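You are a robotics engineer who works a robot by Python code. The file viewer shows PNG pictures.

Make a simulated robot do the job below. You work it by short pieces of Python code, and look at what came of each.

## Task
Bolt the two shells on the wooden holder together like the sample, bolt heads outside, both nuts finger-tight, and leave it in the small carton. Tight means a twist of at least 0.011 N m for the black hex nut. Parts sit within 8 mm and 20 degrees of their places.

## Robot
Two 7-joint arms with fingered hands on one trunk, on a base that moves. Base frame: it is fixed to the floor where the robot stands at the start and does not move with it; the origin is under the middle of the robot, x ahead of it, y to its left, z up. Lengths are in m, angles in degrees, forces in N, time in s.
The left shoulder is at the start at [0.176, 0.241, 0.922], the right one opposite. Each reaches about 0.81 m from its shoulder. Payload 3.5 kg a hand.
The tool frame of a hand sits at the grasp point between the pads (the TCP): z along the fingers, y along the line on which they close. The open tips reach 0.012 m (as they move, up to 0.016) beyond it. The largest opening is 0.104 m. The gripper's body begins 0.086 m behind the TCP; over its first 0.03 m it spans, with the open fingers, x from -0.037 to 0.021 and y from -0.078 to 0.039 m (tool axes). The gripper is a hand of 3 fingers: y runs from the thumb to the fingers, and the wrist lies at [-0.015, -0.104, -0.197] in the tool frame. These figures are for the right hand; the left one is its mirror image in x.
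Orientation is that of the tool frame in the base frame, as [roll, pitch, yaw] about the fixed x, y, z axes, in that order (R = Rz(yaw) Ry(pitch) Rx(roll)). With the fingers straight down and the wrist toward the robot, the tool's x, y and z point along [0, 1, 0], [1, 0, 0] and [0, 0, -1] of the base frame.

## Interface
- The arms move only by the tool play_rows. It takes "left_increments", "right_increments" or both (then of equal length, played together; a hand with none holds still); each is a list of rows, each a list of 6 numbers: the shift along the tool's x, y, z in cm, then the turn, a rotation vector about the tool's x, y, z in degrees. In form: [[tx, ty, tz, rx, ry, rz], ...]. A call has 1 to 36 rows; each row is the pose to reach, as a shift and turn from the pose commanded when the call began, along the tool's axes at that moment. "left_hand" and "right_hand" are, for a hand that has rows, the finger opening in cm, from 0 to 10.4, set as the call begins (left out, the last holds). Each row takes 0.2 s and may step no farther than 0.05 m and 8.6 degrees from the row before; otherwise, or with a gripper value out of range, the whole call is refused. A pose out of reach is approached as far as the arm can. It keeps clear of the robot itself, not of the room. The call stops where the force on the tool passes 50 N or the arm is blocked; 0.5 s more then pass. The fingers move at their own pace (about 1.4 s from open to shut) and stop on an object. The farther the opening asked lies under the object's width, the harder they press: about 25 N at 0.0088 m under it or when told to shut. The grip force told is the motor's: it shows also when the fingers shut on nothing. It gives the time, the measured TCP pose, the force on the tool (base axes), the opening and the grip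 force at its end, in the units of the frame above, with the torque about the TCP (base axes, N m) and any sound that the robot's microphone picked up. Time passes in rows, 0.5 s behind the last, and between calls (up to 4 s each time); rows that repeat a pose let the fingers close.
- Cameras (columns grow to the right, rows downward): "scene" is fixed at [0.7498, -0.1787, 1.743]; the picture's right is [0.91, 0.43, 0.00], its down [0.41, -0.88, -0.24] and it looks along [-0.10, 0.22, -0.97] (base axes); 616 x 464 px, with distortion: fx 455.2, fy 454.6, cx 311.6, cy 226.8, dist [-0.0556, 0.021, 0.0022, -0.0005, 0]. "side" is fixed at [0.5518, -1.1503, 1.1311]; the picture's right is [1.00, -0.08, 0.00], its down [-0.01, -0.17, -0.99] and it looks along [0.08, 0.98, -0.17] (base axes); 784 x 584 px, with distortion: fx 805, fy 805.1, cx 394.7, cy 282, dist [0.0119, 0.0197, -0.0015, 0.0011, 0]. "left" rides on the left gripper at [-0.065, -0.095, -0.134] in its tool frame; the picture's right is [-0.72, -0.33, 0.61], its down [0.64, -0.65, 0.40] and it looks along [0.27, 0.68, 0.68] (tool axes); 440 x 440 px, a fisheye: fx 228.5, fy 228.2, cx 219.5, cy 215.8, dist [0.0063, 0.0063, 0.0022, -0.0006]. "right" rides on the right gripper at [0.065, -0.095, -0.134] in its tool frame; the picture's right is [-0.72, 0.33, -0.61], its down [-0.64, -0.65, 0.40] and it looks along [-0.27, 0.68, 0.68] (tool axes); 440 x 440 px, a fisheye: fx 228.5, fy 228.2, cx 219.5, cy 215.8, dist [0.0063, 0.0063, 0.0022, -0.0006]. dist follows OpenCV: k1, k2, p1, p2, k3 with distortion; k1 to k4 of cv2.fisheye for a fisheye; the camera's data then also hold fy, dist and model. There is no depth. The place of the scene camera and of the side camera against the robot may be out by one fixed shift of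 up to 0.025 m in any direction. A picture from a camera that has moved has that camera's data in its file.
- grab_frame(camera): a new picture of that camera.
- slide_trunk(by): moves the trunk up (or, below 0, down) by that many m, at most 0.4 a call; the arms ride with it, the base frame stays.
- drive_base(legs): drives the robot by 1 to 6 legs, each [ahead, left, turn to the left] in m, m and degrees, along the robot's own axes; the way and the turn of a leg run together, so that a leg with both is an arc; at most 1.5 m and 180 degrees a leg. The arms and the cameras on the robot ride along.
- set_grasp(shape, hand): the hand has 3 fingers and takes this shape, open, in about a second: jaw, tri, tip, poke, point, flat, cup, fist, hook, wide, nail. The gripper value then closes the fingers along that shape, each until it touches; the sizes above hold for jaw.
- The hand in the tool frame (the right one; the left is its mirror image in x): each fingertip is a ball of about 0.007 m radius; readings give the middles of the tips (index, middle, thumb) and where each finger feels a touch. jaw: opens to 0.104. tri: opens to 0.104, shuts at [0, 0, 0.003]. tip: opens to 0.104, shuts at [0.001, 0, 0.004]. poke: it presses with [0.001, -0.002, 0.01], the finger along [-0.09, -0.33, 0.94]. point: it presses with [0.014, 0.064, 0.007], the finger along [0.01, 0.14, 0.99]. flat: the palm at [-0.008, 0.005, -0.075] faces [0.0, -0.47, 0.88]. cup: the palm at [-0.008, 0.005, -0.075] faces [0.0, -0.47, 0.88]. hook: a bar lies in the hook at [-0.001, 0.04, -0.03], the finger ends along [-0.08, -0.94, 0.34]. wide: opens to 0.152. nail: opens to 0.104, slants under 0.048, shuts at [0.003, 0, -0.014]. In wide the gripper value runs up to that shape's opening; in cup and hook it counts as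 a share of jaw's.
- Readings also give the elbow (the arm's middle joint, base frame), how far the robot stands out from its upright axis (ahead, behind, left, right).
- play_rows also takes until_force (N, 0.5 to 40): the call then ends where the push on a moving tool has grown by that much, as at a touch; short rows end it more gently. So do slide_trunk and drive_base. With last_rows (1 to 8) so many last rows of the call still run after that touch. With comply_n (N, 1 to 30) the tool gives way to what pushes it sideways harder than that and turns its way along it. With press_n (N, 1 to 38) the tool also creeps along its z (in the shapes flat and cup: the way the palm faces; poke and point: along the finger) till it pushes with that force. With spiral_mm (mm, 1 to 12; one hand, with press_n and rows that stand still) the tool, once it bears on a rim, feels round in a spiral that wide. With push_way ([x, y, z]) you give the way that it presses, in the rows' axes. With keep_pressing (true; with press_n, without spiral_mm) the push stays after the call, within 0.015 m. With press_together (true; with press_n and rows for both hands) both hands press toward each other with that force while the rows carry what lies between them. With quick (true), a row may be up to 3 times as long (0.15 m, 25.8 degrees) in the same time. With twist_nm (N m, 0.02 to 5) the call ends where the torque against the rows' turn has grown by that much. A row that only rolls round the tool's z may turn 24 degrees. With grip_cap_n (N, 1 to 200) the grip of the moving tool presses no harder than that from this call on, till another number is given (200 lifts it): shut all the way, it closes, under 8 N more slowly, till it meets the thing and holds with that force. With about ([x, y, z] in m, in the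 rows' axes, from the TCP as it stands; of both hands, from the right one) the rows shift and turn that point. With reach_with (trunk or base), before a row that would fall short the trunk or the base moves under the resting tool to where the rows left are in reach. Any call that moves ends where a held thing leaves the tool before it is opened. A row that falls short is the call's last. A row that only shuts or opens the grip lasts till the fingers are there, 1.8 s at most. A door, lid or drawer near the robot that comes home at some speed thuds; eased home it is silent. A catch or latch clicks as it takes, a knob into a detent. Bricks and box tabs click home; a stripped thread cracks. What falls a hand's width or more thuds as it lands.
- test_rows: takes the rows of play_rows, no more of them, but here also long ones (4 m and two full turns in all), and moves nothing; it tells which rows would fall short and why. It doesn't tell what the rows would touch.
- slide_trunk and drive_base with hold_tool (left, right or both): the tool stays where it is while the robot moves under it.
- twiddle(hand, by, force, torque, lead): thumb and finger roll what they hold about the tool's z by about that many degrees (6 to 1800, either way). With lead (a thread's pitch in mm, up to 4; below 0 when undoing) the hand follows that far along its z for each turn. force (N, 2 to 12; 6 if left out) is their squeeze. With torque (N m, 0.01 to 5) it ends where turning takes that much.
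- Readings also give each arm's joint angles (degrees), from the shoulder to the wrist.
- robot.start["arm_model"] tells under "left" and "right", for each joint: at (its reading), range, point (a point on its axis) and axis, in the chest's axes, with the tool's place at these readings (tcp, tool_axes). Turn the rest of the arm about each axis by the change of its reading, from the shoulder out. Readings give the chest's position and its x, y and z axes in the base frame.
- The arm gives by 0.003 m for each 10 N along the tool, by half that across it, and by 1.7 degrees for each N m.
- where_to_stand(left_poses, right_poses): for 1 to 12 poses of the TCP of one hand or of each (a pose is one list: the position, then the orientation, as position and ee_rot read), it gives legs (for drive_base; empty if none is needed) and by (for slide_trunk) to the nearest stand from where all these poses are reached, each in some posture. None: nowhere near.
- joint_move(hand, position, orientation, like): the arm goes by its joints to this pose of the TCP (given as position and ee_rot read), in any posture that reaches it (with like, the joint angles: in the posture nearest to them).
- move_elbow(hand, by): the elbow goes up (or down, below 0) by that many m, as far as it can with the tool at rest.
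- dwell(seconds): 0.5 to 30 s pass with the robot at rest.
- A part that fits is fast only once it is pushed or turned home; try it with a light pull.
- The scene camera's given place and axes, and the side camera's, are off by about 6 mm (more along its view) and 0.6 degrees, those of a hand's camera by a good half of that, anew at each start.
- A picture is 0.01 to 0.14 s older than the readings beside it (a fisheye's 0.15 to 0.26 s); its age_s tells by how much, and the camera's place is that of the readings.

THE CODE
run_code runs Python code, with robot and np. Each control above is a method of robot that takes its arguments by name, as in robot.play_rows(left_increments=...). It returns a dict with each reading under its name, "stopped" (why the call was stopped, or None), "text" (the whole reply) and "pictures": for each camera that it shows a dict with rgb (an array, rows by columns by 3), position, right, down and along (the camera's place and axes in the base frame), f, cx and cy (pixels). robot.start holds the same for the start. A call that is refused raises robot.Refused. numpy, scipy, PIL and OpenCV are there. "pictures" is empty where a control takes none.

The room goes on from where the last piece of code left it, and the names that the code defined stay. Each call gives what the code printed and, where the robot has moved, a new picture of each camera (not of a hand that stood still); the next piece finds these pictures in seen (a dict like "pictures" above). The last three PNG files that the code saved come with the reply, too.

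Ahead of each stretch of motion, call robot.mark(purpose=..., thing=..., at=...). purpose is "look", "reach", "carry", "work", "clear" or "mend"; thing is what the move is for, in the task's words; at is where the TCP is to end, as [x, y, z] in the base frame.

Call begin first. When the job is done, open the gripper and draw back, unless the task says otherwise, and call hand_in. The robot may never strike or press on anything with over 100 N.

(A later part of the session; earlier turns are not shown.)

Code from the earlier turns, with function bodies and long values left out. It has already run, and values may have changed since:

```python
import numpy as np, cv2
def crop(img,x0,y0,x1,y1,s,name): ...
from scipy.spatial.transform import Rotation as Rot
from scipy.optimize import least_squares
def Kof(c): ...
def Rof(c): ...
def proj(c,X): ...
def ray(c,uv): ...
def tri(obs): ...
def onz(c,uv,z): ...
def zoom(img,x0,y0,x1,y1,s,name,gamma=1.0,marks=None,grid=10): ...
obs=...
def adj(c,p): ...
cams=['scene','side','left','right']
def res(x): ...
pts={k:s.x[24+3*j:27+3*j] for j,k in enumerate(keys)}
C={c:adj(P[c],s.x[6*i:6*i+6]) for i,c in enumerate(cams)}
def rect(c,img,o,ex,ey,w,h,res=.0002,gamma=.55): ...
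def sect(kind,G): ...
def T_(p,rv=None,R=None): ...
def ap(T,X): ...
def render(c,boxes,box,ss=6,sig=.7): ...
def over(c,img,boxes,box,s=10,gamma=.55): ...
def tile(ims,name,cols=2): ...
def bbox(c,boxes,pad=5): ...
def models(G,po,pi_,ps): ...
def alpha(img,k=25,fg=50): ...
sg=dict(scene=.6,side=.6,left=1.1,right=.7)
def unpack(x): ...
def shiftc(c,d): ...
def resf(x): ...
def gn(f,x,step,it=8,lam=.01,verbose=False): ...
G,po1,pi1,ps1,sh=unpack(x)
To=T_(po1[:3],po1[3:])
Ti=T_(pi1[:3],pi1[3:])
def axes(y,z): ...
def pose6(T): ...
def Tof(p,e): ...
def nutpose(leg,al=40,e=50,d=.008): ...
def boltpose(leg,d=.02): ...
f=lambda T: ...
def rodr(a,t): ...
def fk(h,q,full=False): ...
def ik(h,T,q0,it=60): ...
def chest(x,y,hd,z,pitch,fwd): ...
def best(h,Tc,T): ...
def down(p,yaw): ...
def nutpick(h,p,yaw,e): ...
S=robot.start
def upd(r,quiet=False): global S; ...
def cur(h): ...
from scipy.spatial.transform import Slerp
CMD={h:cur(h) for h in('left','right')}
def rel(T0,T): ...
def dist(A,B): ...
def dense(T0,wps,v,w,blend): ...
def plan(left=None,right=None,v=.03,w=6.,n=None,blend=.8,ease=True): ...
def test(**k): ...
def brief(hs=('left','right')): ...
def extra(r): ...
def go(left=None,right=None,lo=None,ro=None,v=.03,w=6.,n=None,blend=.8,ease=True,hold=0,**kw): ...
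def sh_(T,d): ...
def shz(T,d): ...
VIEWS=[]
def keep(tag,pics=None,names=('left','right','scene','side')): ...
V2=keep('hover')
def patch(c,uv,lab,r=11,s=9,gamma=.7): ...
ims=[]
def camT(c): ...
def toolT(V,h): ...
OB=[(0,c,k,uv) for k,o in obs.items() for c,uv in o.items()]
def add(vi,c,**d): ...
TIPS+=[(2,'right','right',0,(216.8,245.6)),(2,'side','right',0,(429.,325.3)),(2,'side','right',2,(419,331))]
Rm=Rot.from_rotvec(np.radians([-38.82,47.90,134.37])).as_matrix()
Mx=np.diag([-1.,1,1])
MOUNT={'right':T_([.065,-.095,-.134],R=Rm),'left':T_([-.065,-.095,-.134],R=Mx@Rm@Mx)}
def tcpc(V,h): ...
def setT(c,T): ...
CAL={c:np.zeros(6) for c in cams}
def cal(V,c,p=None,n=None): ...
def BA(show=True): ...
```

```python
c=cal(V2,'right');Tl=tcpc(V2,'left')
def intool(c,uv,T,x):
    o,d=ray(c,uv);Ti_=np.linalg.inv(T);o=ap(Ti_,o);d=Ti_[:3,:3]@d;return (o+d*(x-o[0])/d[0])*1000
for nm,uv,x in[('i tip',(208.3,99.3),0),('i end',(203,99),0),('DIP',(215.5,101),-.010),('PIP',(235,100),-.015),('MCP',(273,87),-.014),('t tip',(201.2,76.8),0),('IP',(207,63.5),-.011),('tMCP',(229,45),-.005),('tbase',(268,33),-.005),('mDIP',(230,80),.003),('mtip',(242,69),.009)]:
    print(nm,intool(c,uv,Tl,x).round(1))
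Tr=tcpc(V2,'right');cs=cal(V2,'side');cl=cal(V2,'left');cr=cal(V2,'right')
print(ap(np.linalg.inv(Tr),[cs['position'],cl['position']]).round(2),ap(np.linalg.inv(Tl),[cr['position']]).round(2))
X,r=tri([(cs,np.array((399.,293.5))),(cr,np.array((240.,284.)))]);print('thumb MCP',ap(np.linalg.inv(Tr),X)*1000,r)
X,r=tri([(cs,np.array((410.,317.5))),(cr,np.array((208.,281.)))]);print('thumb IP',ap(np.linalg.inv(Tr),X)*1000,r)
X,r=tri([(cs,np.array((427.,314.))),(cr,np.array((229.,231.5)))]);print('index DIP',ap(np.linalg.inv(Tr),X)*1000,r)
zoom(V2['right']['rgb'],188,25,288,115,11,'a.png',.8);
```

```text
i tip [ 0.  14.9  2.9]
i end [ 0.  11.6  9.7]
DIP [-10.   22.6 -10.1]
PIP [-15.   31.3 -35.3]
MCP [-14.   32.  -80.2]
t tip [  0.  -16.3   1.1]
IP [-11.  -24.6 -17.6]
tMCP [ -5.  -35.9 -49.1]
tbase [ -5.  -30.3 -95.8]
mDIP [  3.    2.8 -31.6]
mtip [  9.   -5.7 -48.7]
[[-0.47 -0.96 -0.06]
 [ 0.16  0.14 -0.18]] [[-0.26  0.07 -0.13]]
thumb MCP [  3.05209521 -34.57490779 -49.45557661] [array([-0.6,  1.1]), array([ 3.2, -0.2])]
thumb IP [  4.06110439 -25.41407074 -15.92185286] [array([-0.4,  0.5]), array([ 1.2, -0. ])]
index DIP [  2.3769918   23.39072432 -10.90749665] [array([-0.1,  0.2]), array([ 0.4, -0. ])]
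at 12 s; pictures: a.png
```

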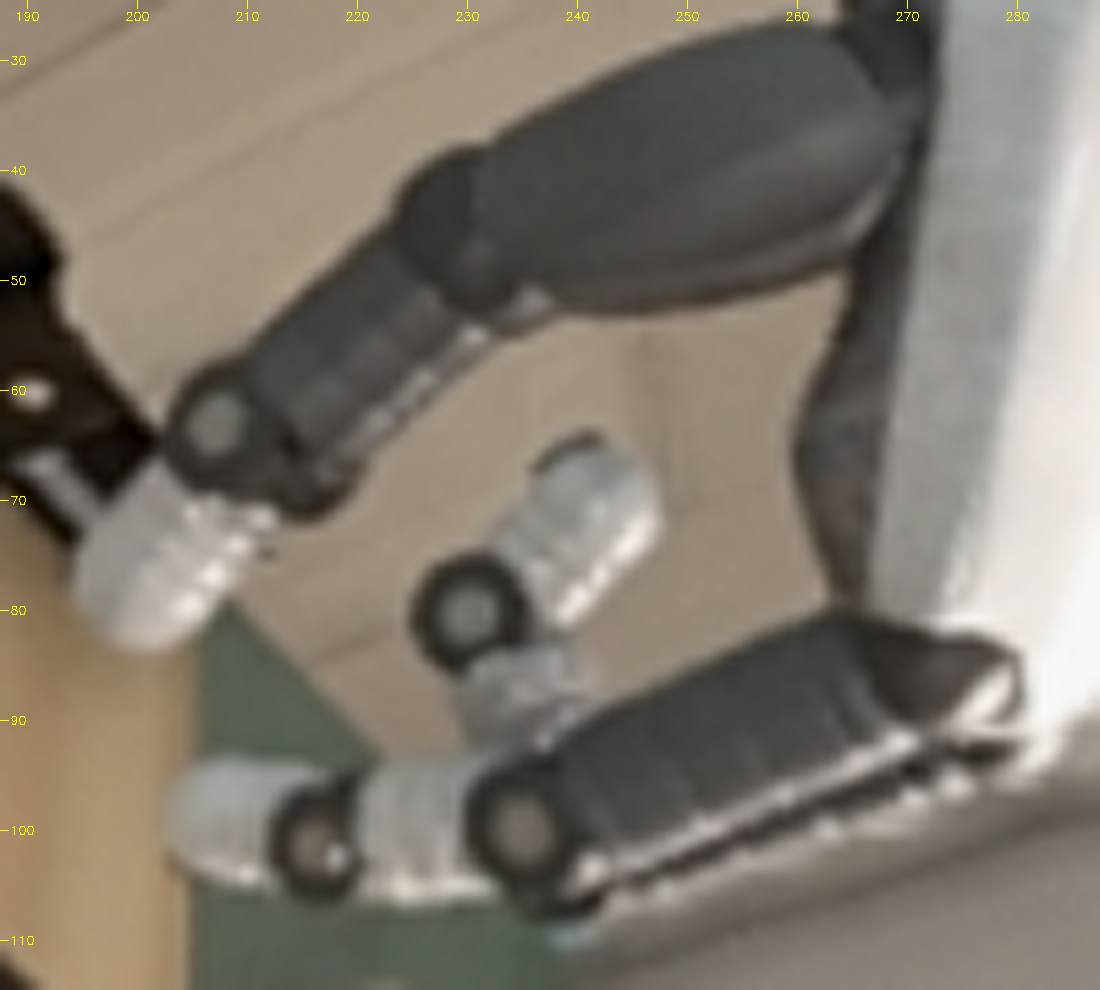

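```python
from scipy.spatial import cKDTree
def cloud(B,step=.0007):
    out=[]
    for b in B:
        for q in(b[:4],b[4:]):
            n1=max(2,int(np.linalg.norm(q[1]-q[0])/step)+2);n2=max(2,int(max(np.linalg.norm(q[3]-q[0]),np.linalg.norm(q[2]-q[1]))/step)+2)
            u,v=np.meshgrid(np.linspace(0,1,n1),np.linspace(0,1,n2));u=u.reshape(-1,1);v=v.reshape(-1,1)
            out.append((1-u)*(1-v)*q[0]+u*(1-v)*q[1]+u*v*q[2]+(1-u)*v*q[3])
    return np.concatenate(out)
def cylpts(p0,ax,r,l,n=24):
    R=axes(np.cross(ax,[.3,.2,.93]),ax);a=np.linspace(0,2*np.pi,n,endpoint=False)
    return np.concatenate([p0+(np.c_[rr*np.cos(a),rr*np.sin(a),np.full(n,t)])@R.T for t in np.linspace(0,l,int(l/.001)+2) for rr in(r,r/2)])
def spheres(h,op=10.):
    d=(op-10)/2
    ch=[[(0,12+d,4,6.8),(2.5,19.5+d*.85,-10.5,7.6),(7,29.5+d*.5,-35,8.6),(14,32,-81,9.5)],[(0,-12.7-d,3,7.6),(2.5,-21.5-d*.8,-16,9),(4,-34-d*.4,-49,10.5),(5,-30,-75,15),(5,-30,-96,14)],
        [(-9,-4,-47,7),(-9.5,3,-31,7.6),(-10,33,-31,8.6),(-10,33,-80,9.5)],[(-16,25,-92,12),(-22,-45,-125,15)],[(10,25,-92,12),(8,-45,-125,15)]]
    o=[]
    for c in ch:
        for a,b in zip(c[:-1],c[1:]):o+=list(np.linspace(a,b,8))
    o=np.array(o)/1000
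    if h=='left':o[:,0]*=-1
    return o
CI,CO=cloud(sect('inner',G)),cloud(sect('outer',G))
otherB=np.concatenate([cylpts(np.array([.007,-.028,0]),np.array([1.,0,0]),.0056,.009),cylpts(np.array([.007,-.028,0]),np.array([1.,0,0]),.003,.011)])
kI,kIB,kO=cKDTree(CI),cKDTree(np.r_[CI,otherB]),cKDTree(CO)
def clr(h,T,k,op=10.):
    s=spheres(h,op);X=ap(T,s[:,:3]);return (k.query(X)[0]-s[:,3]).min()*1000,(X[:,2]-s[:,3]).min()*1000
def about(p,ax,deg):return T_(p,[0,0,0])@T_([0,0,0],np.array(ax,float)*np.radians(deg))@T_(-np.array(p),[0,0,0])
tilt=T_([0,0,.0009],[0,0,0])@about([.028,-.006,0],[1,0,0],6)
print('nut hand: alpha,e -> least d (mm) alone / with other nut, clearance to holder')
for al in(0,20,30,35,40,45,50):
    row=[]
    for e in(25,35,45,55,65):
        o=[]
        for k in(kI,kIB):
            for d in np.arange(6,22,.5):
                a,b=clr('right',tilt@nutpose('A',al,e,d/1000),k)
                if a>0.2:break
            o.append(d)
        row.append(f'{o[0]:4.1f}/{o[1]:4.1f} z{b+15:4.1f}')
    print(al,row)
print('bolt hand: roll -> least d of ball plane from outer plate')
for ro in(-60,-45,-35,-20,0,20,35,45,60):
    for d in np.arange(6,22,.5):
        T=boltpose('A',.007+d/1000+.0035)@T_([0,0,0],[0,0,np.radians(ro)]);a,b=clr('left',T,kO,14)
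        if a>0.2:break
    T=about([.028,.006,0],[1,0,0],6)@T;s=spheres('left',14);X=ap(T,s[:,:3]);low=(X[:,2]-s[:,3])*1000+17.3;yy=(X[:,1]-.007)*1000
    print(ro,d,'y_tool',T[:3,1].round(2),'low within 10/20/35/50 mm of plate',[round(low[yy<m+3].min(),1) if (yy<m+3).any() else None for m in(10,20,35,50)])
```

```text
nut hand: alpha,e -> least d (mm) alone / with other nut, clearance to holder
0 ['21.5/21.5 z 6.7', '21.5/21.5 z 6.7', '21.5/21.5 z 6.6', '21.5/21.5 z 6.4', '21.5/21.5 z 6.3']
20 ['21.5/21.5 z 2.7', '21.5/21.5 z 2.7', '21.5/21.5 z 2.7', '21.5/21.5 z 1.2', '21.5/21.5 z-4.7']
30 ['14.5/21.5 z 0.8', '14.0/21.5 z 0.8', '13.5/21.5 z 0.4', '13.5/21.5 z-4.8', '21.5/21.5 z-10.3']
35 ['14.5/21.5 z-0.1', '14.0/21.5 z-0.1', '13.0/21.5 z-2.8', '12.5/21.5 z-7.8', '12.5/21.5 z-13.0']
40 ['14.5/21.5 z-0.9', '13.5/21.5 z-1.6', '12.5/21.5 z-6.0', '12.0/21.5 z-10.7', '11.5/21.5 z-15.5']
45 ['14.0/21.5 z-1.7', '13.0/21.5 z-5.1', '12.0/21.5 z-9.2', '11.0/21.5 z-13.5', '10.5/21.5 z-18.0']
50 ['13.5/21.5 z-5.1', '12.5/21.5 z-8.5', '11.0/11.0 z-11.1', '10.5/10.5 z-15.0', ' 9.5/ 9.5 z-19.0']
bolt hand: roll -> least d of ball plane from outer plate
-60 7.5 y_tool [ 0.5   0.09 -0.86] low within 10/20/35/50 mm of plate [np.float64(-1.9), np.float64(-4.4), np.float64(-7.4), np.float64(-20.2)]
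-45 11.0 y_tool [ 0.71  0.07 -0.7 ] low within 10/20/35/50 mm of plate [np.float64(1.9), np.float64(0.0), np.float64(-1.5), np.float64(-16.7)]
-35 13.0 y_tool [ 0.82  0.06 -0.57] low within 10/20/35/50 mm of plate [np.float64(19.6), np.float64(3.2), np.float64(2.5), np.float64(-13.2)]
-20 15.0 y_tool [ 0.94  0.04 -0.34] low within 10/20/35/50 mm of plate [None, np.float64(7.4), np.float64(7.4), np.float64(-6.6)]
0 16.0 y_tool [1. 0. 0.] low within 10/20/35/50 mm of plate [None, np.float64(11.5), np.float64(11.5), np.float64(4.1)]
20 15.0 y_tool [ 0.94 -0.04  0.34] low within 10/20/35/50 mm of plate [None, np.float64(6.4), np.float64(6.4), np.float64(6.2)]
35 13.0 y_tool [ 0.82 -0.06  0.57] low within 10/20/35/50 mm of plate [np.float64(19.9), np.float64(1.9), np.float64(0.7), np.float64(-1.3)]
45 11.0 y_tool [ 0.71 -0.07  0.7 ] low within 10/20/35/50 mm of plate [np.float64(0.7), np.float64(-0.9), np.float64(-3.6), np.float64(-5.9)]
60 7.5 y_tool [ 0.5  -0.09  0.86] low within 10/20/35/50 mm of plate [np.float64(-2.8), np.float64(-5.1), np.float64(-8.5), np.float64(-12.7)]
at 12 s; pictures: none, as the robot has not moved
```

```python
def alpha2(img,k=41,fg=22):
    g=img.astype(np.float32).mean(2)
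    cl=cv2.morphologyEx(g,cv2.MORPH_CLOSE,cv2.getStructuringElement(cv2.MORPH_ELLIPSE,(k,k)))
    m=((g<.55*cl)&(g<80)).astype(np.uint8);m=cv2.dilate(m,np.ones((5,5),np.uint8))
    bg=cv2.inpaint(g.astype(np.uint8),m,3,cv2.INPAINT_TELEA).astype(np.float32)
    lo=np.minimum(cv2.erode(cv2.GaussianBlur(g,(0,0),.6),np.ones((5,5),np.uint8)),45)*.6+fg*.4
    return np.clip((bg-g)/np.maximum(bg-lo,25),0,1)
def handmask(c,V,box,grow=.003,hands=('left','right')):
    x0,y0,x1,y1=box;m=np.ones((y1-y0,x1-x0),np.uint8)
    for h in hands:
        T=tcpc(V,h);tp=np.array(V['S'][h+'_fingertips']);s=spheres(h,(tp[0,1]-tp[2,1])*1000-14.7);X=ap(T,s[:,:3]);d=np.linalg.norm(X-c['position'],axis=1)
        for u,r,dd in zip(proj(c,X),s[:,3],d):
            if dd>.02 and abs(u).max()<3000:cv2.circle(m,(int(u[0]-x0),int(u[1]-y0)),int((r+grow)/dd*c['f']*1.1+1),0,-1)
    return m.astype(np.float32)
def getA(V,c):
    if ('A',c) not in V:V['A',c]=alpha2(V[c]['rgb'])
    return V['A',c]
def dT(x):return T_(np.array(x[:3])*.001,np.array(x[3:6])*.02)
dz=np.array([.002,.002,-.0035]);To=sh_(To,dz);Ti=sh_(Ti,dz);Ts=sh_(T_(ps1[:3],ps1[3:]),dz)
use=[(0,'scene','ois'),(0,'side','ois'),(0,'left','oi'),(0,'right','oi'),(1,'left','o'),(1,'right','i'),(2,'left','oi'),(2,'right','oi')]
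def mods(G,To,Ti,Ts):
    O=sect('outer',G);I=sect('inner',G);return dict(o=[ap(To,O)],i=[ap(Ti,I)],s=[ap(Ts,O),ap(Ts,I)])
M=mods(G,To,Ti,Ts);items=[]
for vi,cn,ks in use:
    V=VIEWS[vi];c=cal(V,cn)
    for k in ks:
        b=bbox(c,M[k],4);items.append((c,cn,k,b,getA(V,cn)[b[1]:b[3],b[0]:b[2]],handmask(c,V,b)))
gk=['g','h','a','tr','L','R','phi','w','rh','H','th0','xo','xi','t'];xg=np.array([G[k] for k in gk]);pw=np.array([.5,.3,3,3,.3,.3,.2,.3,.5,.3,.2,.3,.3,1])
def un(x):
    g=dict(G);g.update(zip(gk,x[:14]));return g,To@dT(x[14:20]),Ti@dT(x[20:26]),Ts@dT(x[26:32])
def resf(x):
    M=mods(*un(x));r=[]
    for c,cn,k,b,A,W in items:
        mm=M[k] if not(cn=='side' and k!='s') else M['o']+M['i']
        r.append(((render(c,mm,b,8,sg[cn])-A)*W).ravel())
    return np.concatenate(r+[(x[:14]-xg)*pw])
x,r=gn(resf,np.r_[xg,np.zeros(18)],np.ones(32)*.4,7,verbose=True)
G2,To2,Ti2,Ts2=un(x);print({k:round(float(v),1) for k,v in G2.items()});print(pose6(To2),pose6(Ti2),pose6(Ts2),sep='\n')
M=mods(G2,To2,Ti2,Ts2)
tile([over(c,c['rgb'],M[k],b,5) for c,cn,k,b,A,W in items],'a.png',4)
```

```text
0 1787.2; 1 1745.7; 2 1740.6; 3 1740.0; 4 1740.2; 5 1740.2; 6 1740.0; {'g': 6.7, 'h': 28.9, 'a': 39.0, 'tr': 5.0, 'L': 82.0, 'R': 14.8, 'phi': 72.7, 'w': 14.7, 't': 2.1, 'rh': 3.9, 'H': 20.2, 'th0': 58.1, 'xo': 17.8, 'xi': 15.5}
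[np.float64(0.6502), np.float64(0.2272), np.float64(0.8061), np.float64(3.86), np.float64(3.79), np.float64(9.32)]
[np.float64(0.6538), np.float64(0.1058), np.float64(0.8015), np.float64(-0.23), np.float64(-0.77), np.float64(-0.83)]
[np.float64(0.8881), np.float64(0.1252), np.float64(0.8276), np.float64(0.04), np.float64(-0.31), np.float64(-128.07)]
at 12 s; pictures: none, as the robot has not moved
```

View /workdir/runs/start0/a.png

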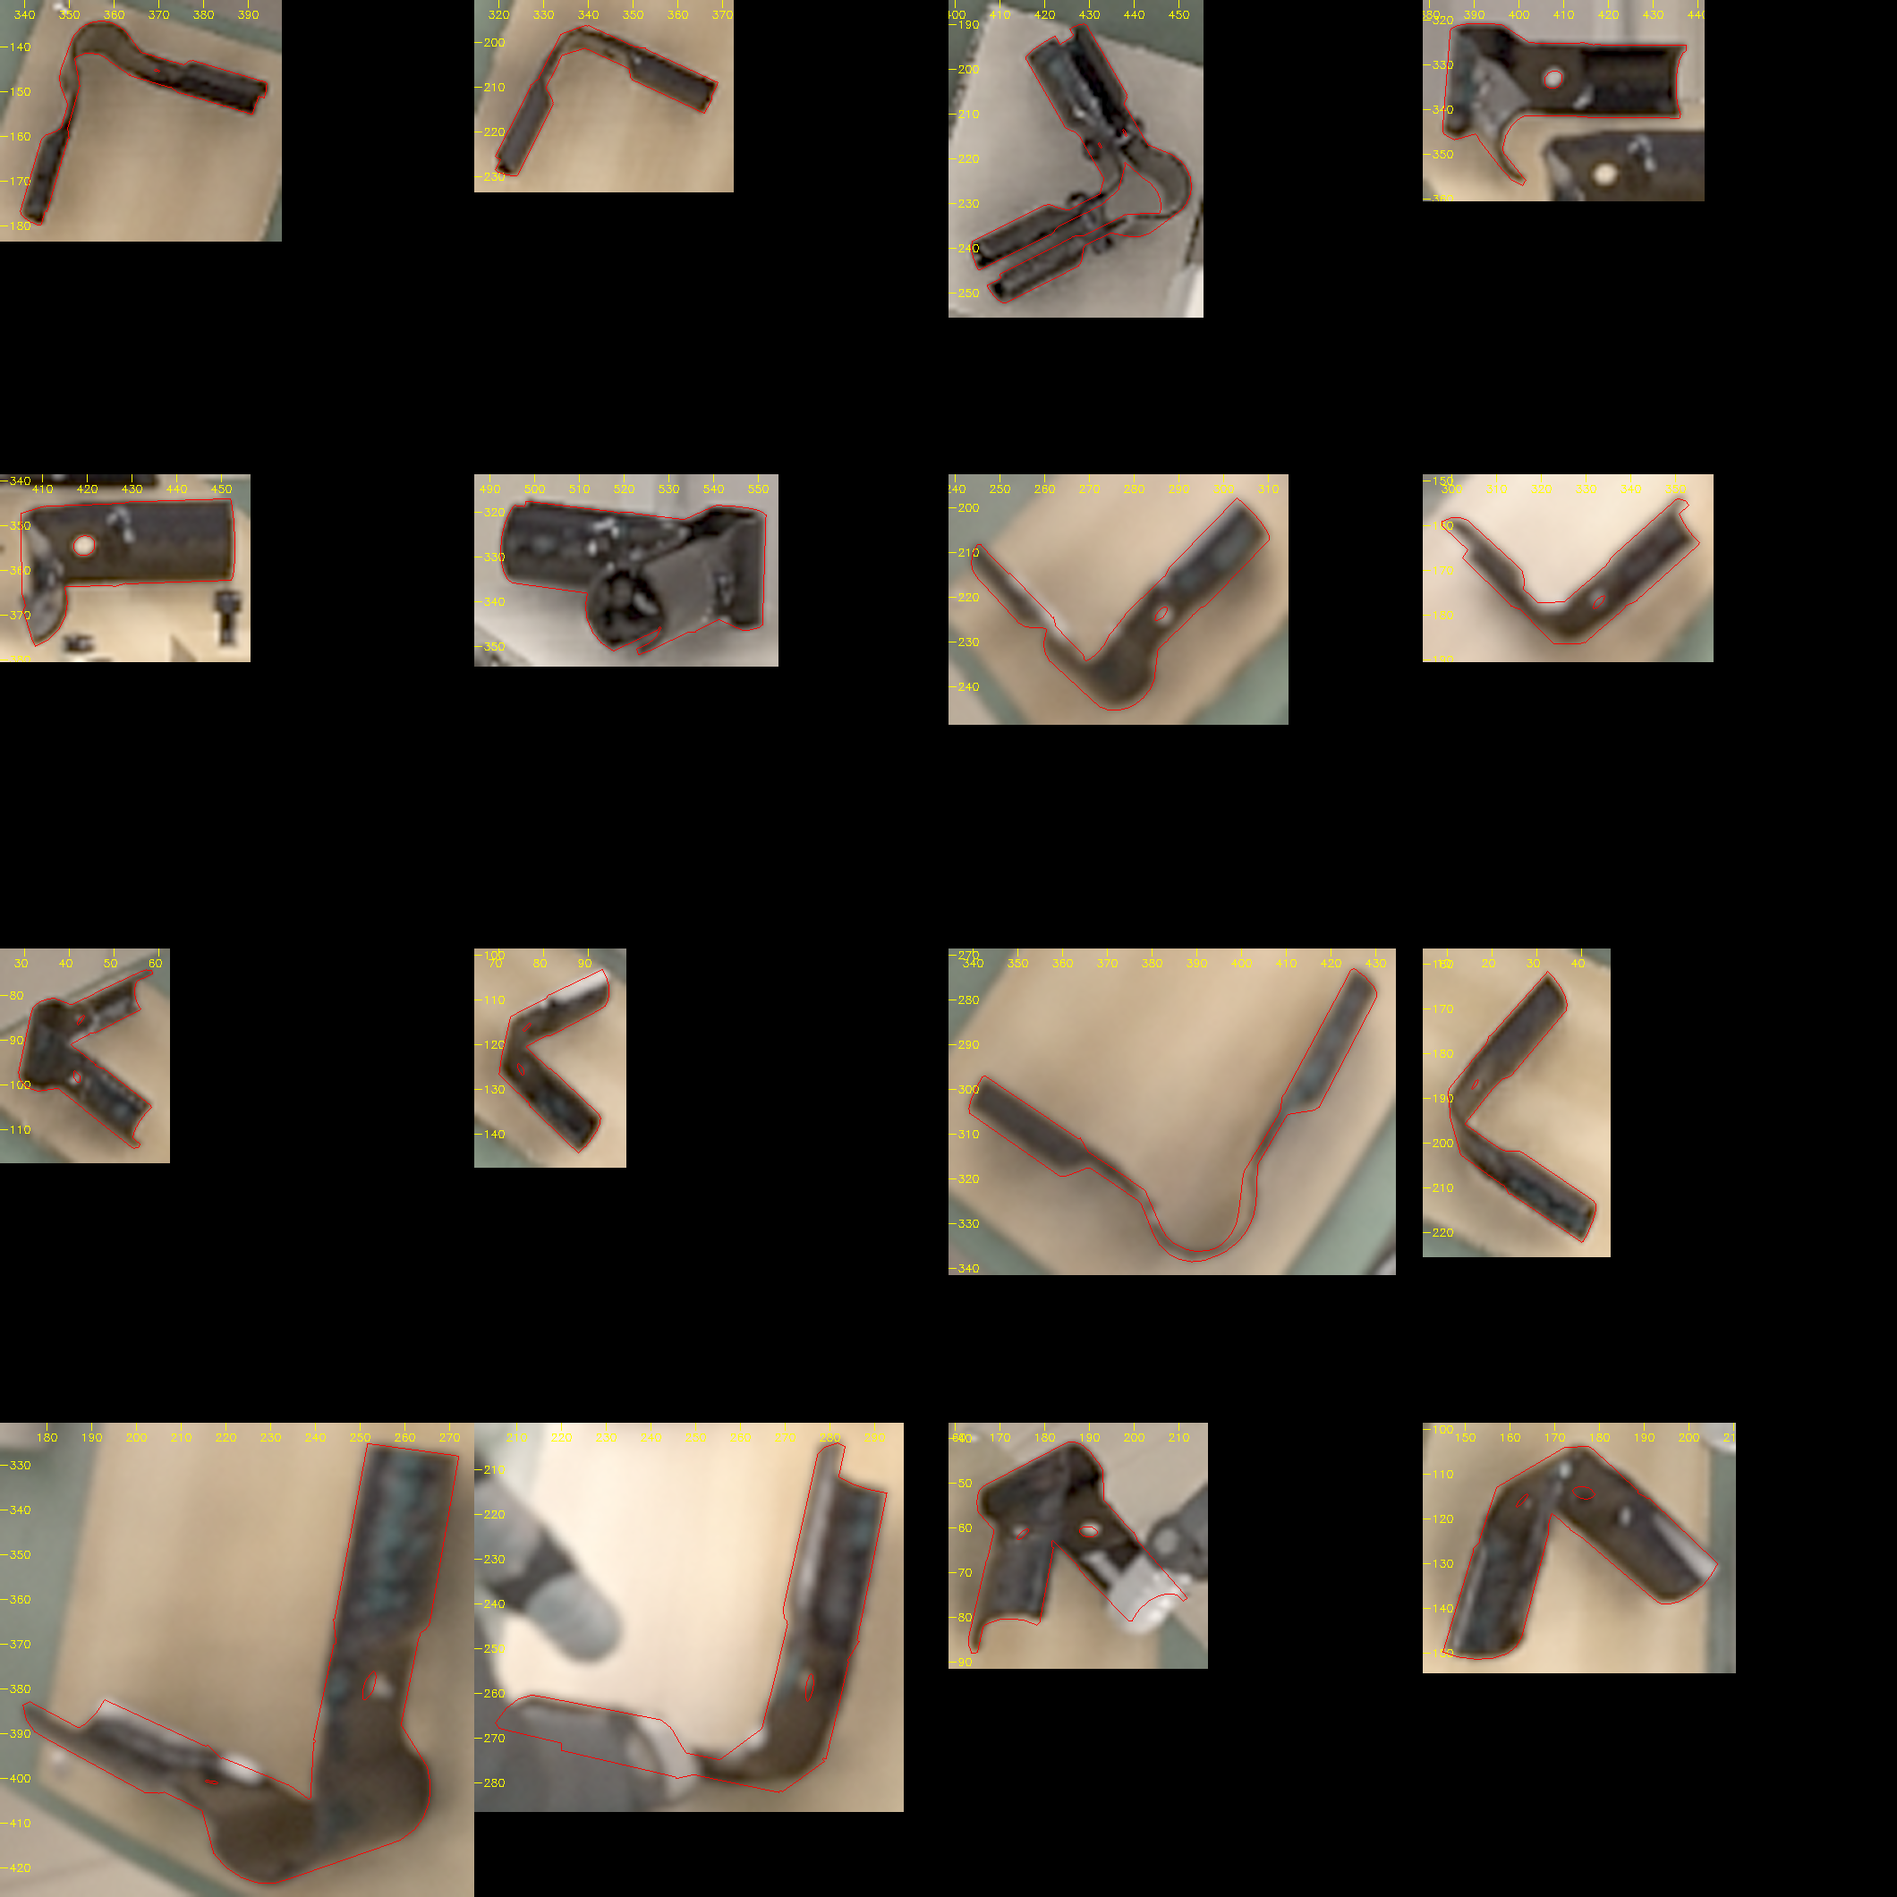

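```python
G=dict(G2);G.update(g=6.6,h=29.,w=14.4,t=2.0,rh=4.0,H=20.,L=82.);To,Ti=To2,Ti2;ZB=.7865
BO,BI=sect('outer',G),sect('inner',G);CI,CO=cloud(BI),cloud(BO);kI,kO=cKDTree(CI),cKDTree(CO)
hh,gg=G['h']/1000,G['g']/1000
def Lpose(p,psi):
    a=np.radians(psi);ey=np.array([-np.sin(a),np.cos(a),0]);return T_(p,R=np.c_[[0,0,1],ey,np.cross([0,0,1],ey)])
def holepinch(s,lam=40):
    l=np.radians(lam);z=-np.array([np.sin(l),0,np.cos(l)]);return T_(np.array([hh,s*gg,0])-.0035*z,R=axes([0,-1,0],z))
print('lowest x',CI[:,0].min(),CO[:,0].min())
PSI=-8
Wo=Lpose([.675,.222,ZB-CO[:,0].min()],PSI);Wi=Lpose([.682,.114,ZB-CI[:,0].min()],PSI)
for s,k,T0 in((-1,kI,Ti),(1,kO,To)):
    Hp=holepinch(s)
    print([round(clr('left',sh_(Hp,[0,0,d]),k,16)[0],1) for d in(0,.005,.01,.015,.02,.03)],[round(clr('left',shz(Hp,[0,0,-d]),k,16)[0],1) for d in(0,.005,.01,.02,.03)])
def chestT():return T_(S['chest position'],R=np.array(S['chest axes']).T)
def nutL(phi=22,d=.008):
    f=np.radians(phi);z=np.array([-np.sin(f),np.cos(f),0]);return T_(np.array([hh,-gg-.001-d,0])-.0035*z,R=axes([0,0,-1],z))
def boltL(d):return T_([hh,d+.0035,0],R=axes([0,0,-1],[0,-1,0]))
zb=np.array([-1,1,0])/2**.5;FL0=T_(np.array([.011,-.011,0])-.0035*zb,R=axes([0,0,1],zb));FL1=FL0@T_([0,0,0],[0,0,np.pi])
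L=[('i0','left',Ti@holepinch(-1)),('i1','left',Wi@holepinch(-1)),('o0','left',To@holepinch(1)),('o1','left',Wo@holepinch(1)),('LA','left',Wo@boltL(.016)),('RA','right',Wo@nutL()),('F0','right',Wo@FL0),('F1','right',Wo@FL1)]
for nm,h,T in L:
    q,e,m=best(h,chestT(),T);print(nm,q.round(),round(e,3),round(m),'elbow',ap(chestT(),fk(h,q,True)[1][3]).round(2),'wrist',ap(chestT(),fk(h,q,True)[1][5]).round(3))
for h in('left','right'):CMD[h]=tcpc(V2,h)
test(left=[sh_(Ti@holepinch(-1),[0,0,.035]),Ti@holepinch(-1),sh_(Wi@holepinch(-1),[0,0,.01])]);
```

```text
lowest x 0.003591537300740585 -0.015762681373295815
[np.float64(-0.7), np.float64(3.8), np.float64(7.1), np.float64(7.1), np.float64(8.1), np.float64(13.9)] [np.float64(-0.7), np.float64(2.7), np.float64(4.2), np.float64(4.0), np.float64(8.7)]
[np.float64(-2.1), np.float64(2.8), np.float64(7.1), np.float64(7.1), np.float64(8.1), np.float64(13.9)] [np.float64(-2.1), np.float64(1.6), np.float64(3.6), np.float64(4.1), np.float64(8.5)]
i0 [ 76.  18. -86.  55. -52.  73. 136.] 0.0 36 elbow [0.63 0.39 1.03] wrist [0.823 0.202 0.947]
i1 [ 42.  38. -70. 126.   3. -51. -16.] 0.0 18 elbow [0.52 0.51 0.94] wrist [0.553 0.231 0.952]
o0 [ 74.  43. -87.  72. -49.  73. 140.] 0.0 32 elbow [0.6  0.51 1.05] wrist [0.811 0.356 0.946]
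o1 [  -6.   19.   -5.  137. -141.   62.   96.] 0.0 7 elbow [0.32 0.48 0.87] wrist [0.548 0.352 0.972]
LA [ 14.  58. -48.  98.  21.  33. 111.] 0.0 46 elbow [0.43 0.61 0.97] wrist [0.602 0.451 0.816]
RA [ 20.   8. -46. 103.  24. -31.  65.] 0.0 31 elbow [ 0.32 -0.13  0.86] wrist [0.543 0.031 0.892]
F0 [ 77.  -8. -87.  41. -54.  83.  21.] 0.0 15 elbow [ 0.53 -0.08  1.04] wrist [0.759 0.067 0.966]
F1 [ 29.   5. -55. 105.   7. -57.  73.] 0.0 28 elbow [ 0.36 -0.12  0.87] wrist [0.549 0.075 0.945]
31 every row is in reach
left fingertips at the last pose, as now bent (base frame): [[0.678, 0.093, 0.821], [0.648, 0.115, 0.861], [0.682, 0.122, 0.822]]
at 12 s; pictures: scene, side
```

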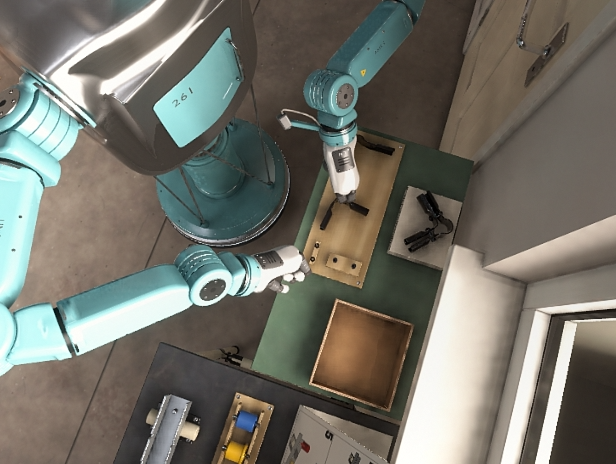

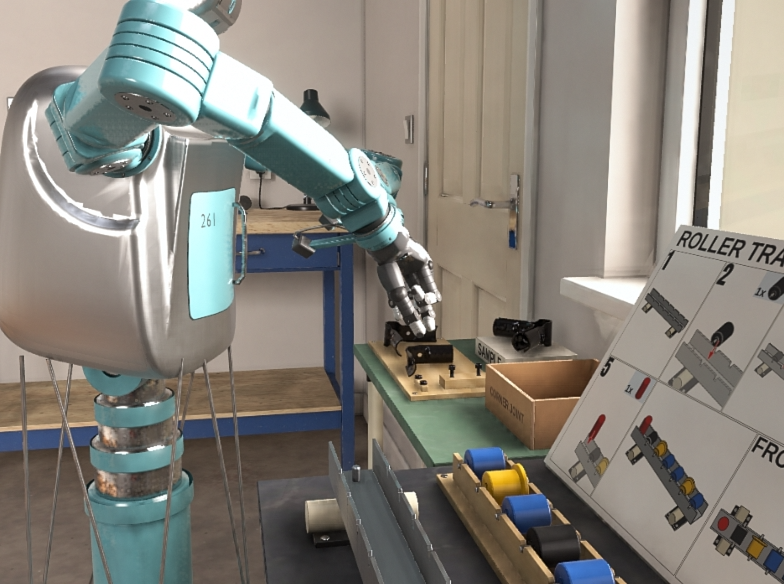

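```python
for lam in(35,30,27,24):
    print(lam,[[round(float(clr('left',holepinch(s,lam),k,op)[0]),1) for op in(16,0)] for s,k in((-1,kI),(1,kO))],[round(float(clr('left',shz(holepinch(-1,lam),[0,0,-d]),kI,16)[0]),1) for d in(.005,.01,.02,.03)])
def standpath(T0,T1,Cl,n=8,lift=.007):
    sl=Slerp([0,1],Rot.from_matrix([T0[:3,:3],T1[:3,:3]]));out=[]
    for u in np.linspace(0,1,n+1):
        T=T_(T0[:3,3]*(1-u)+T1[:3,3]*u,R=sl(u).as_matrix());T[2,3]+=ZB+lift-ap(T,Cl[::7])[:,2].min();out.append(T)
    return out
LAM=28
Hp=holepinch(-1,LAM)
test(left=[sh_(Ti@Hp,[0,0,.035]),Ti@Hp]+[T@Hp for T in standpath(Ti,Wi,CI)]);
test(left=[sh_(To@holepinch(1,LAM),[0,0,.035]),To@holepinch(1,LAM)]+[T@holepinch(1,LAM) for T in standpath(To,Wo,CO)]);
```

```text
35 [[1.5, -0.1], [0.3, -0.1]] [5.2, 4.8, 5.0, 9.6]
30 [[3.6, -0.1], [2.6, -0.1]] [6.9, 5.5, 6.0, 10.4]
27 [[4.8, -0.1], [3.9, -0.1]] [7.1, 5.9, 6.6, 10.9]
24 [[5.9, -0.1], [5.1, -0.1]] [7.1, 6.3, 7.3, 11.6]
30 every row is in reach
left fingertips at the last pose, as now bent (base frame): [[0.678, 0.093, 0.818], [0.641, 0.116, 0.85], [0.682, 0.122, 0.819]]
30 every row is in reach
left fingertips at the last pose, as now bent (base frame): [[0.674, 0.214, 0.838], [0.636, 0.237, 0.87], [0.677, 0.244, 0.838]]
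at 12 s; pictures: scene, side
```

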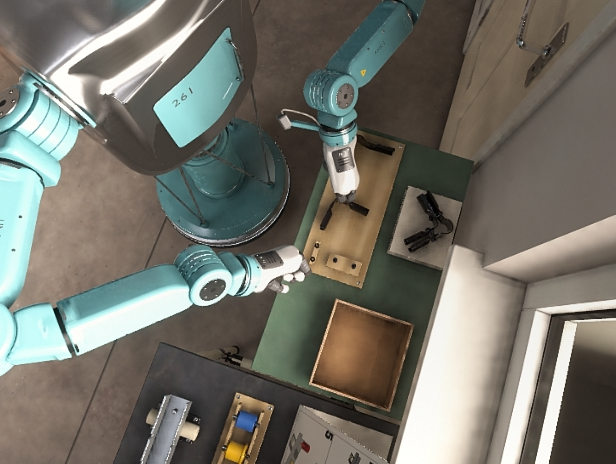

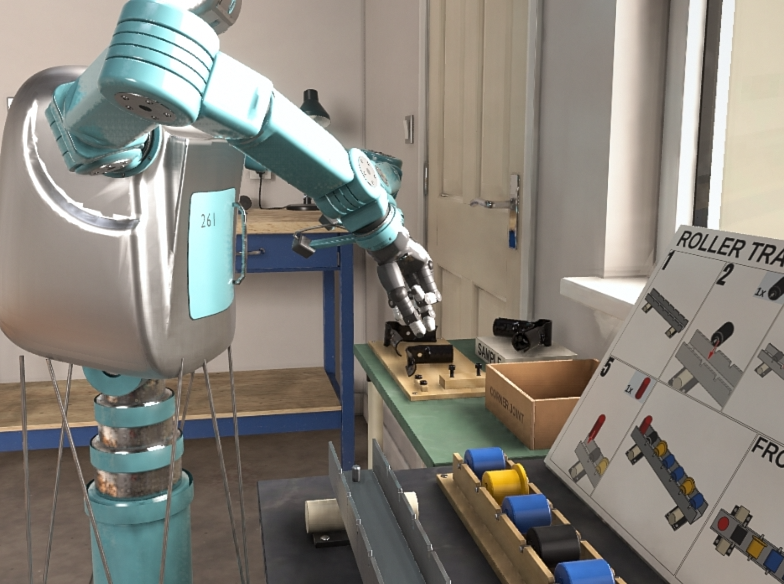

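```python
def mark(p,thing,T):robot.mark(purpose=p,thing=thing,at=[float(v) for v in T[:3,3]])
def snap(tag,sync=('left','right')):
    V=keep(tag)
    for h in sync:
        T=tcpc(V,h);e=rel(CMD[h],T);print(tag,len(VIEWS)-1,h,'cam-tcp',T[:3,3].round(4),'vs cmd',np.round(np.r_[np.array(e[:3])*10,e[3:]],1));CMD[h]=T
    return V
def show(V,objs,name='a.png',cs=('left','right','side','scene'),center=None,rad=.06,size=620,gamma=.6,extra_pts=None):
    ims=[]
    for cn in cs:
        c=cal(V,cn);ctr=np.array(center if center is not None else np.concatenate([o.reshape(-1,3) for o in objs]).mean(0))
        u=proj(c,ctr)[0];r=int(rad/np.linalg.norm(ctr-c['position'])*c['f'])+2;H,W=c['rgb'].shape[:2]
        b=(int(max(0,min(u[0]-r,W-2*r))),int(max(0,min(u[1]-r,H-2*r))));b=b+(min(W,b[0]+2*r),min(H,b[1]+2*r));s=max(2,size//(2*r))
        a=over(c,c['rgb'],objs,b,s,gamma)
        pp=[ap(tcpc(V,h),V['S'][h+'_fingertips']) for h in('left','right')]+([np.atleast_2d(extra_pts)] if extra_pts is not None else [])
        for m in proj(c,np.concatenate(pp)):
            if abs(m).max()<2000:cv2.circle(a,(int((m[0]-b[0]+.5)*s),int((m[1]-b[1]+.5)*s)),2,(0,255,0),-1)
        ims.append(a)
    tile(ims,name,2)
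T=Ti@Hp;mark('reach','inner shell',T)
go(left=[sh_(T,[0,0,.035]),T],v=.015,w=6.5,blend=1.2)
V=snap('at inner')
show(V,[ap(Ti,BI)],center=T[:3,3],rad=.05,extra_pts=ap(Ti,[hh,-gg,0]))
```

```text
t 14.6
  + left joints allow a turn about the tool's z of : [40.0, -170.0]
left pos [0.6852, 0.0978, 0.8064] rot [179.7, 27.6, -1.2] F [-0.7, 0.5, -0.6] M [0.0, -0.02, 0.0] open 0.0132 grip 0.0 
   tips [[0.0002, 0.0143, 0.0039], [0.0092, -0.0044, -0.0472], [0.0005, -0.0152, 0.0029]] q [75.9, 24.7, -83.4, 71.4, 115.2, -63.9, -37.5] err(tool mm,deg) [ 0.2  1.  -1.6  0.1 -0.4  0.2]
at inner 3 left cam-tcp [0.683  0.0967 0.8053] vs cmd [-1.2  2.2  0.3  0.1 -0.4  0.2]
at inner 3 right cam-tcp [ 0.6655 -0.1132  0.8974] vs cmd [-0.4  0.   0.1  0.   0.   0.1]
at 15 s; pictures: scene, left, side, a.png
```

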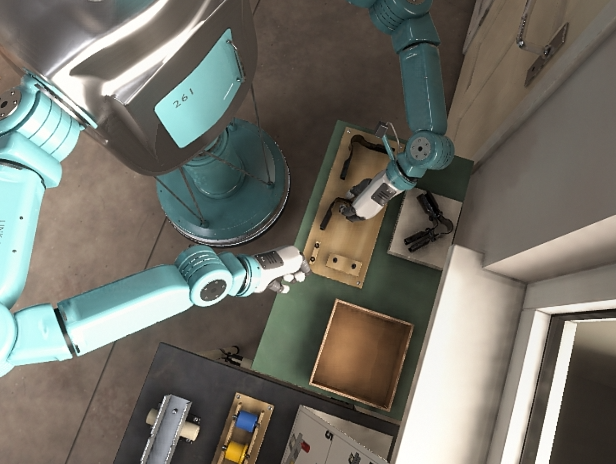

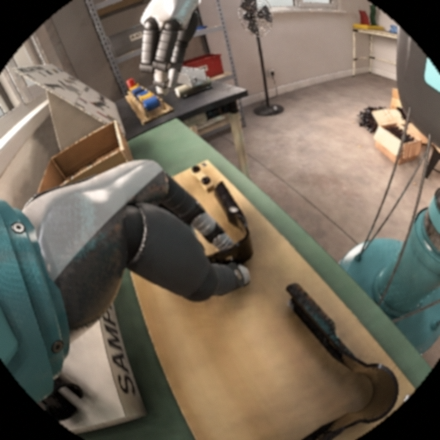

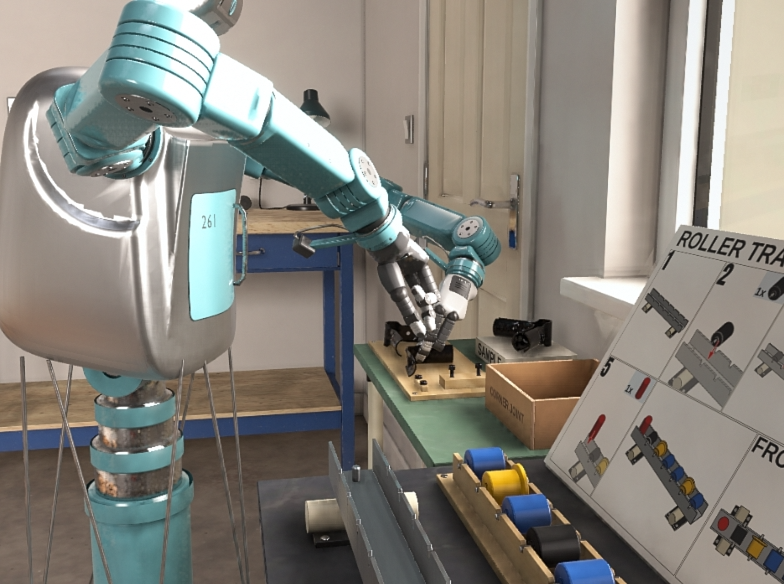

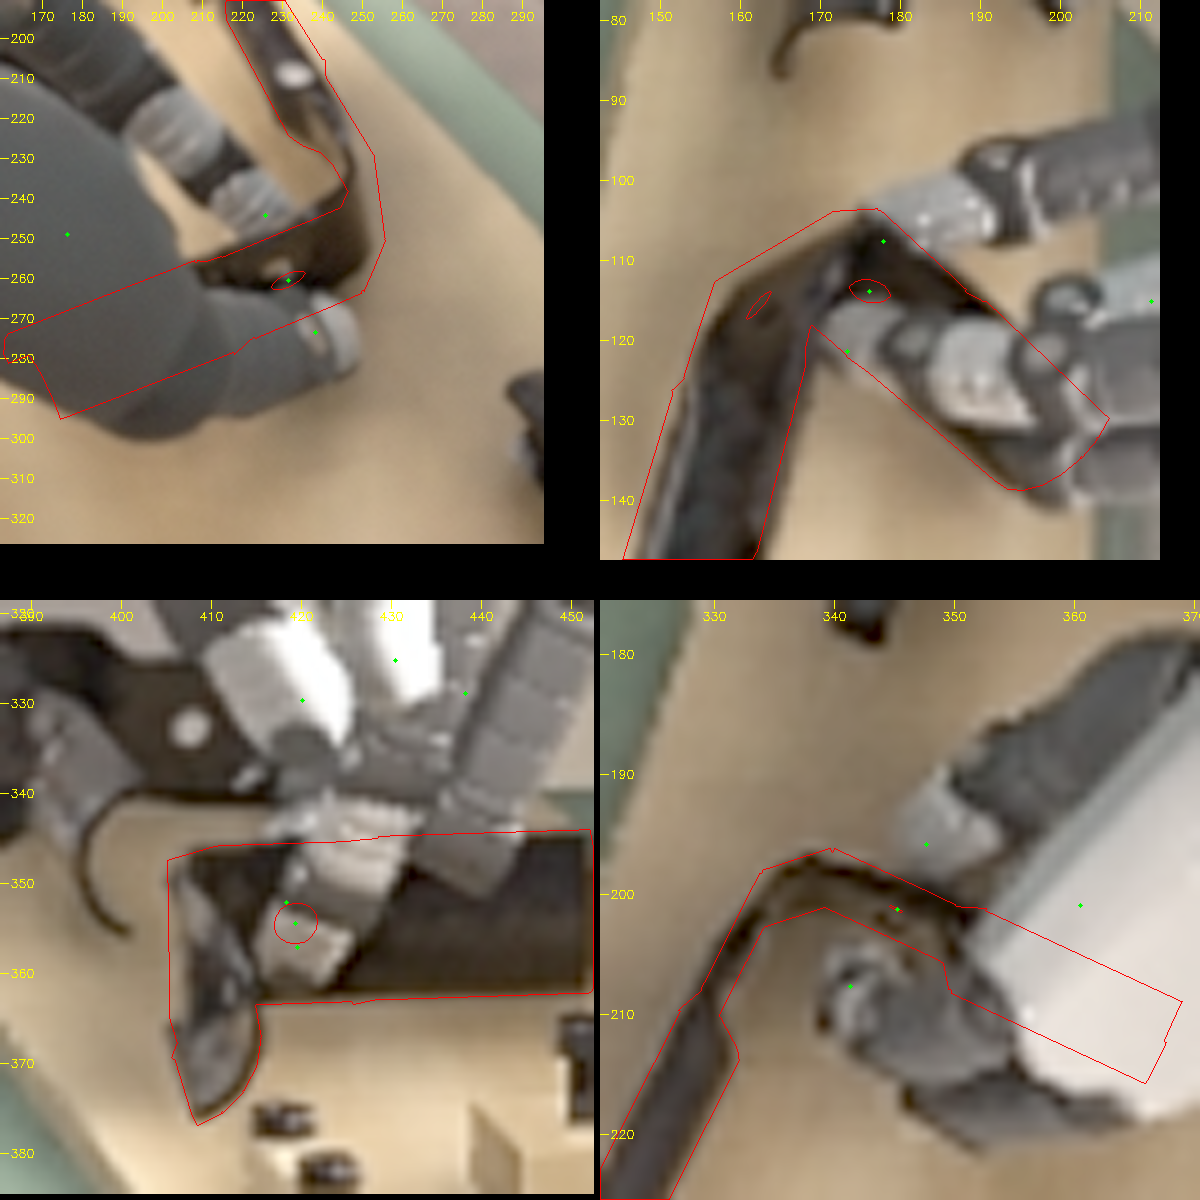

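```python
CMD['left']=Ti@Hp
RES={'left':[],'right':[]}
def snap(tag):
    V=keep(tag);V['cmd']={h:CMD[h].copy() for h in CMD}
    for h in('left','right'):
        T=tcpc(V,h);a=(T[:3,3]-CMD[h][:3,3])*1000;b=(toolT(V,h)[:3,3]-CMD[h][:3,3])*1000;RES[h].append((a,b))
        print(tag,len(VIEWS)-1,h,'cam-cmd',a.round(1),'read-cmd',b.round(1),'rot',np.round(rel(CMD[h],T)[3:],1))
    return V
mark('reach','inner shell',CMD['left'])
go(left=CMD['left'],lo=0,n=1,ease=False)
V=snap('inner gripped')
show(V,[ap(Ti,BI)],center=CMD['left'][:3,3],rad=.06,extra_pts=ap(Ti,[hh,-gg,0]))
```

```text
t 15.7
  + left_mean force : [0.2, -0.17, 0.24]
  + left_touch : [[-0.0026, 0.0007, 0.0031], None, [-0.001, -0.0009, 0.0031]]
  + right_mean force : [0.01, 0.08, -0.22]
  + left joints allow a turn about the tool's z of : [40.0, -170.0]
left pos [0.6851, 0.0982, 0.8061] rot [179.8, 27.6, -1.1] F [-0.4, 0.4, -0.3] M [0.04, -0.02, -0.02] open 0.0002 grip 25.1 
   tips [[-0.0012, 0.0035, 0.0028], [0.0091, -0.0041, -0.0494], [0.0007, -0.0059, 0.0023]] q [75.9, 24.8, -83.4, 71.5, 115.1, -63.9, -37.4] err(tool mm,deg) [ 0.3  0.6 -1.3  0.1 -0.4  0.1]
inner gripped 4 left cam-cmd [-1.2 -1.8 -0. ] read-cmd [ 0.8 -0.6  1. ] rot [ 0.1 -0.4  0.2]
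inner gripped 4 right cam-cmd [-0.1  0.1 -0. ] read-cmd [-1.8 -1.  -0.4] rot [ 0.  0. -0.]
at 16 s; pictures: scene, left, side, a.png
```

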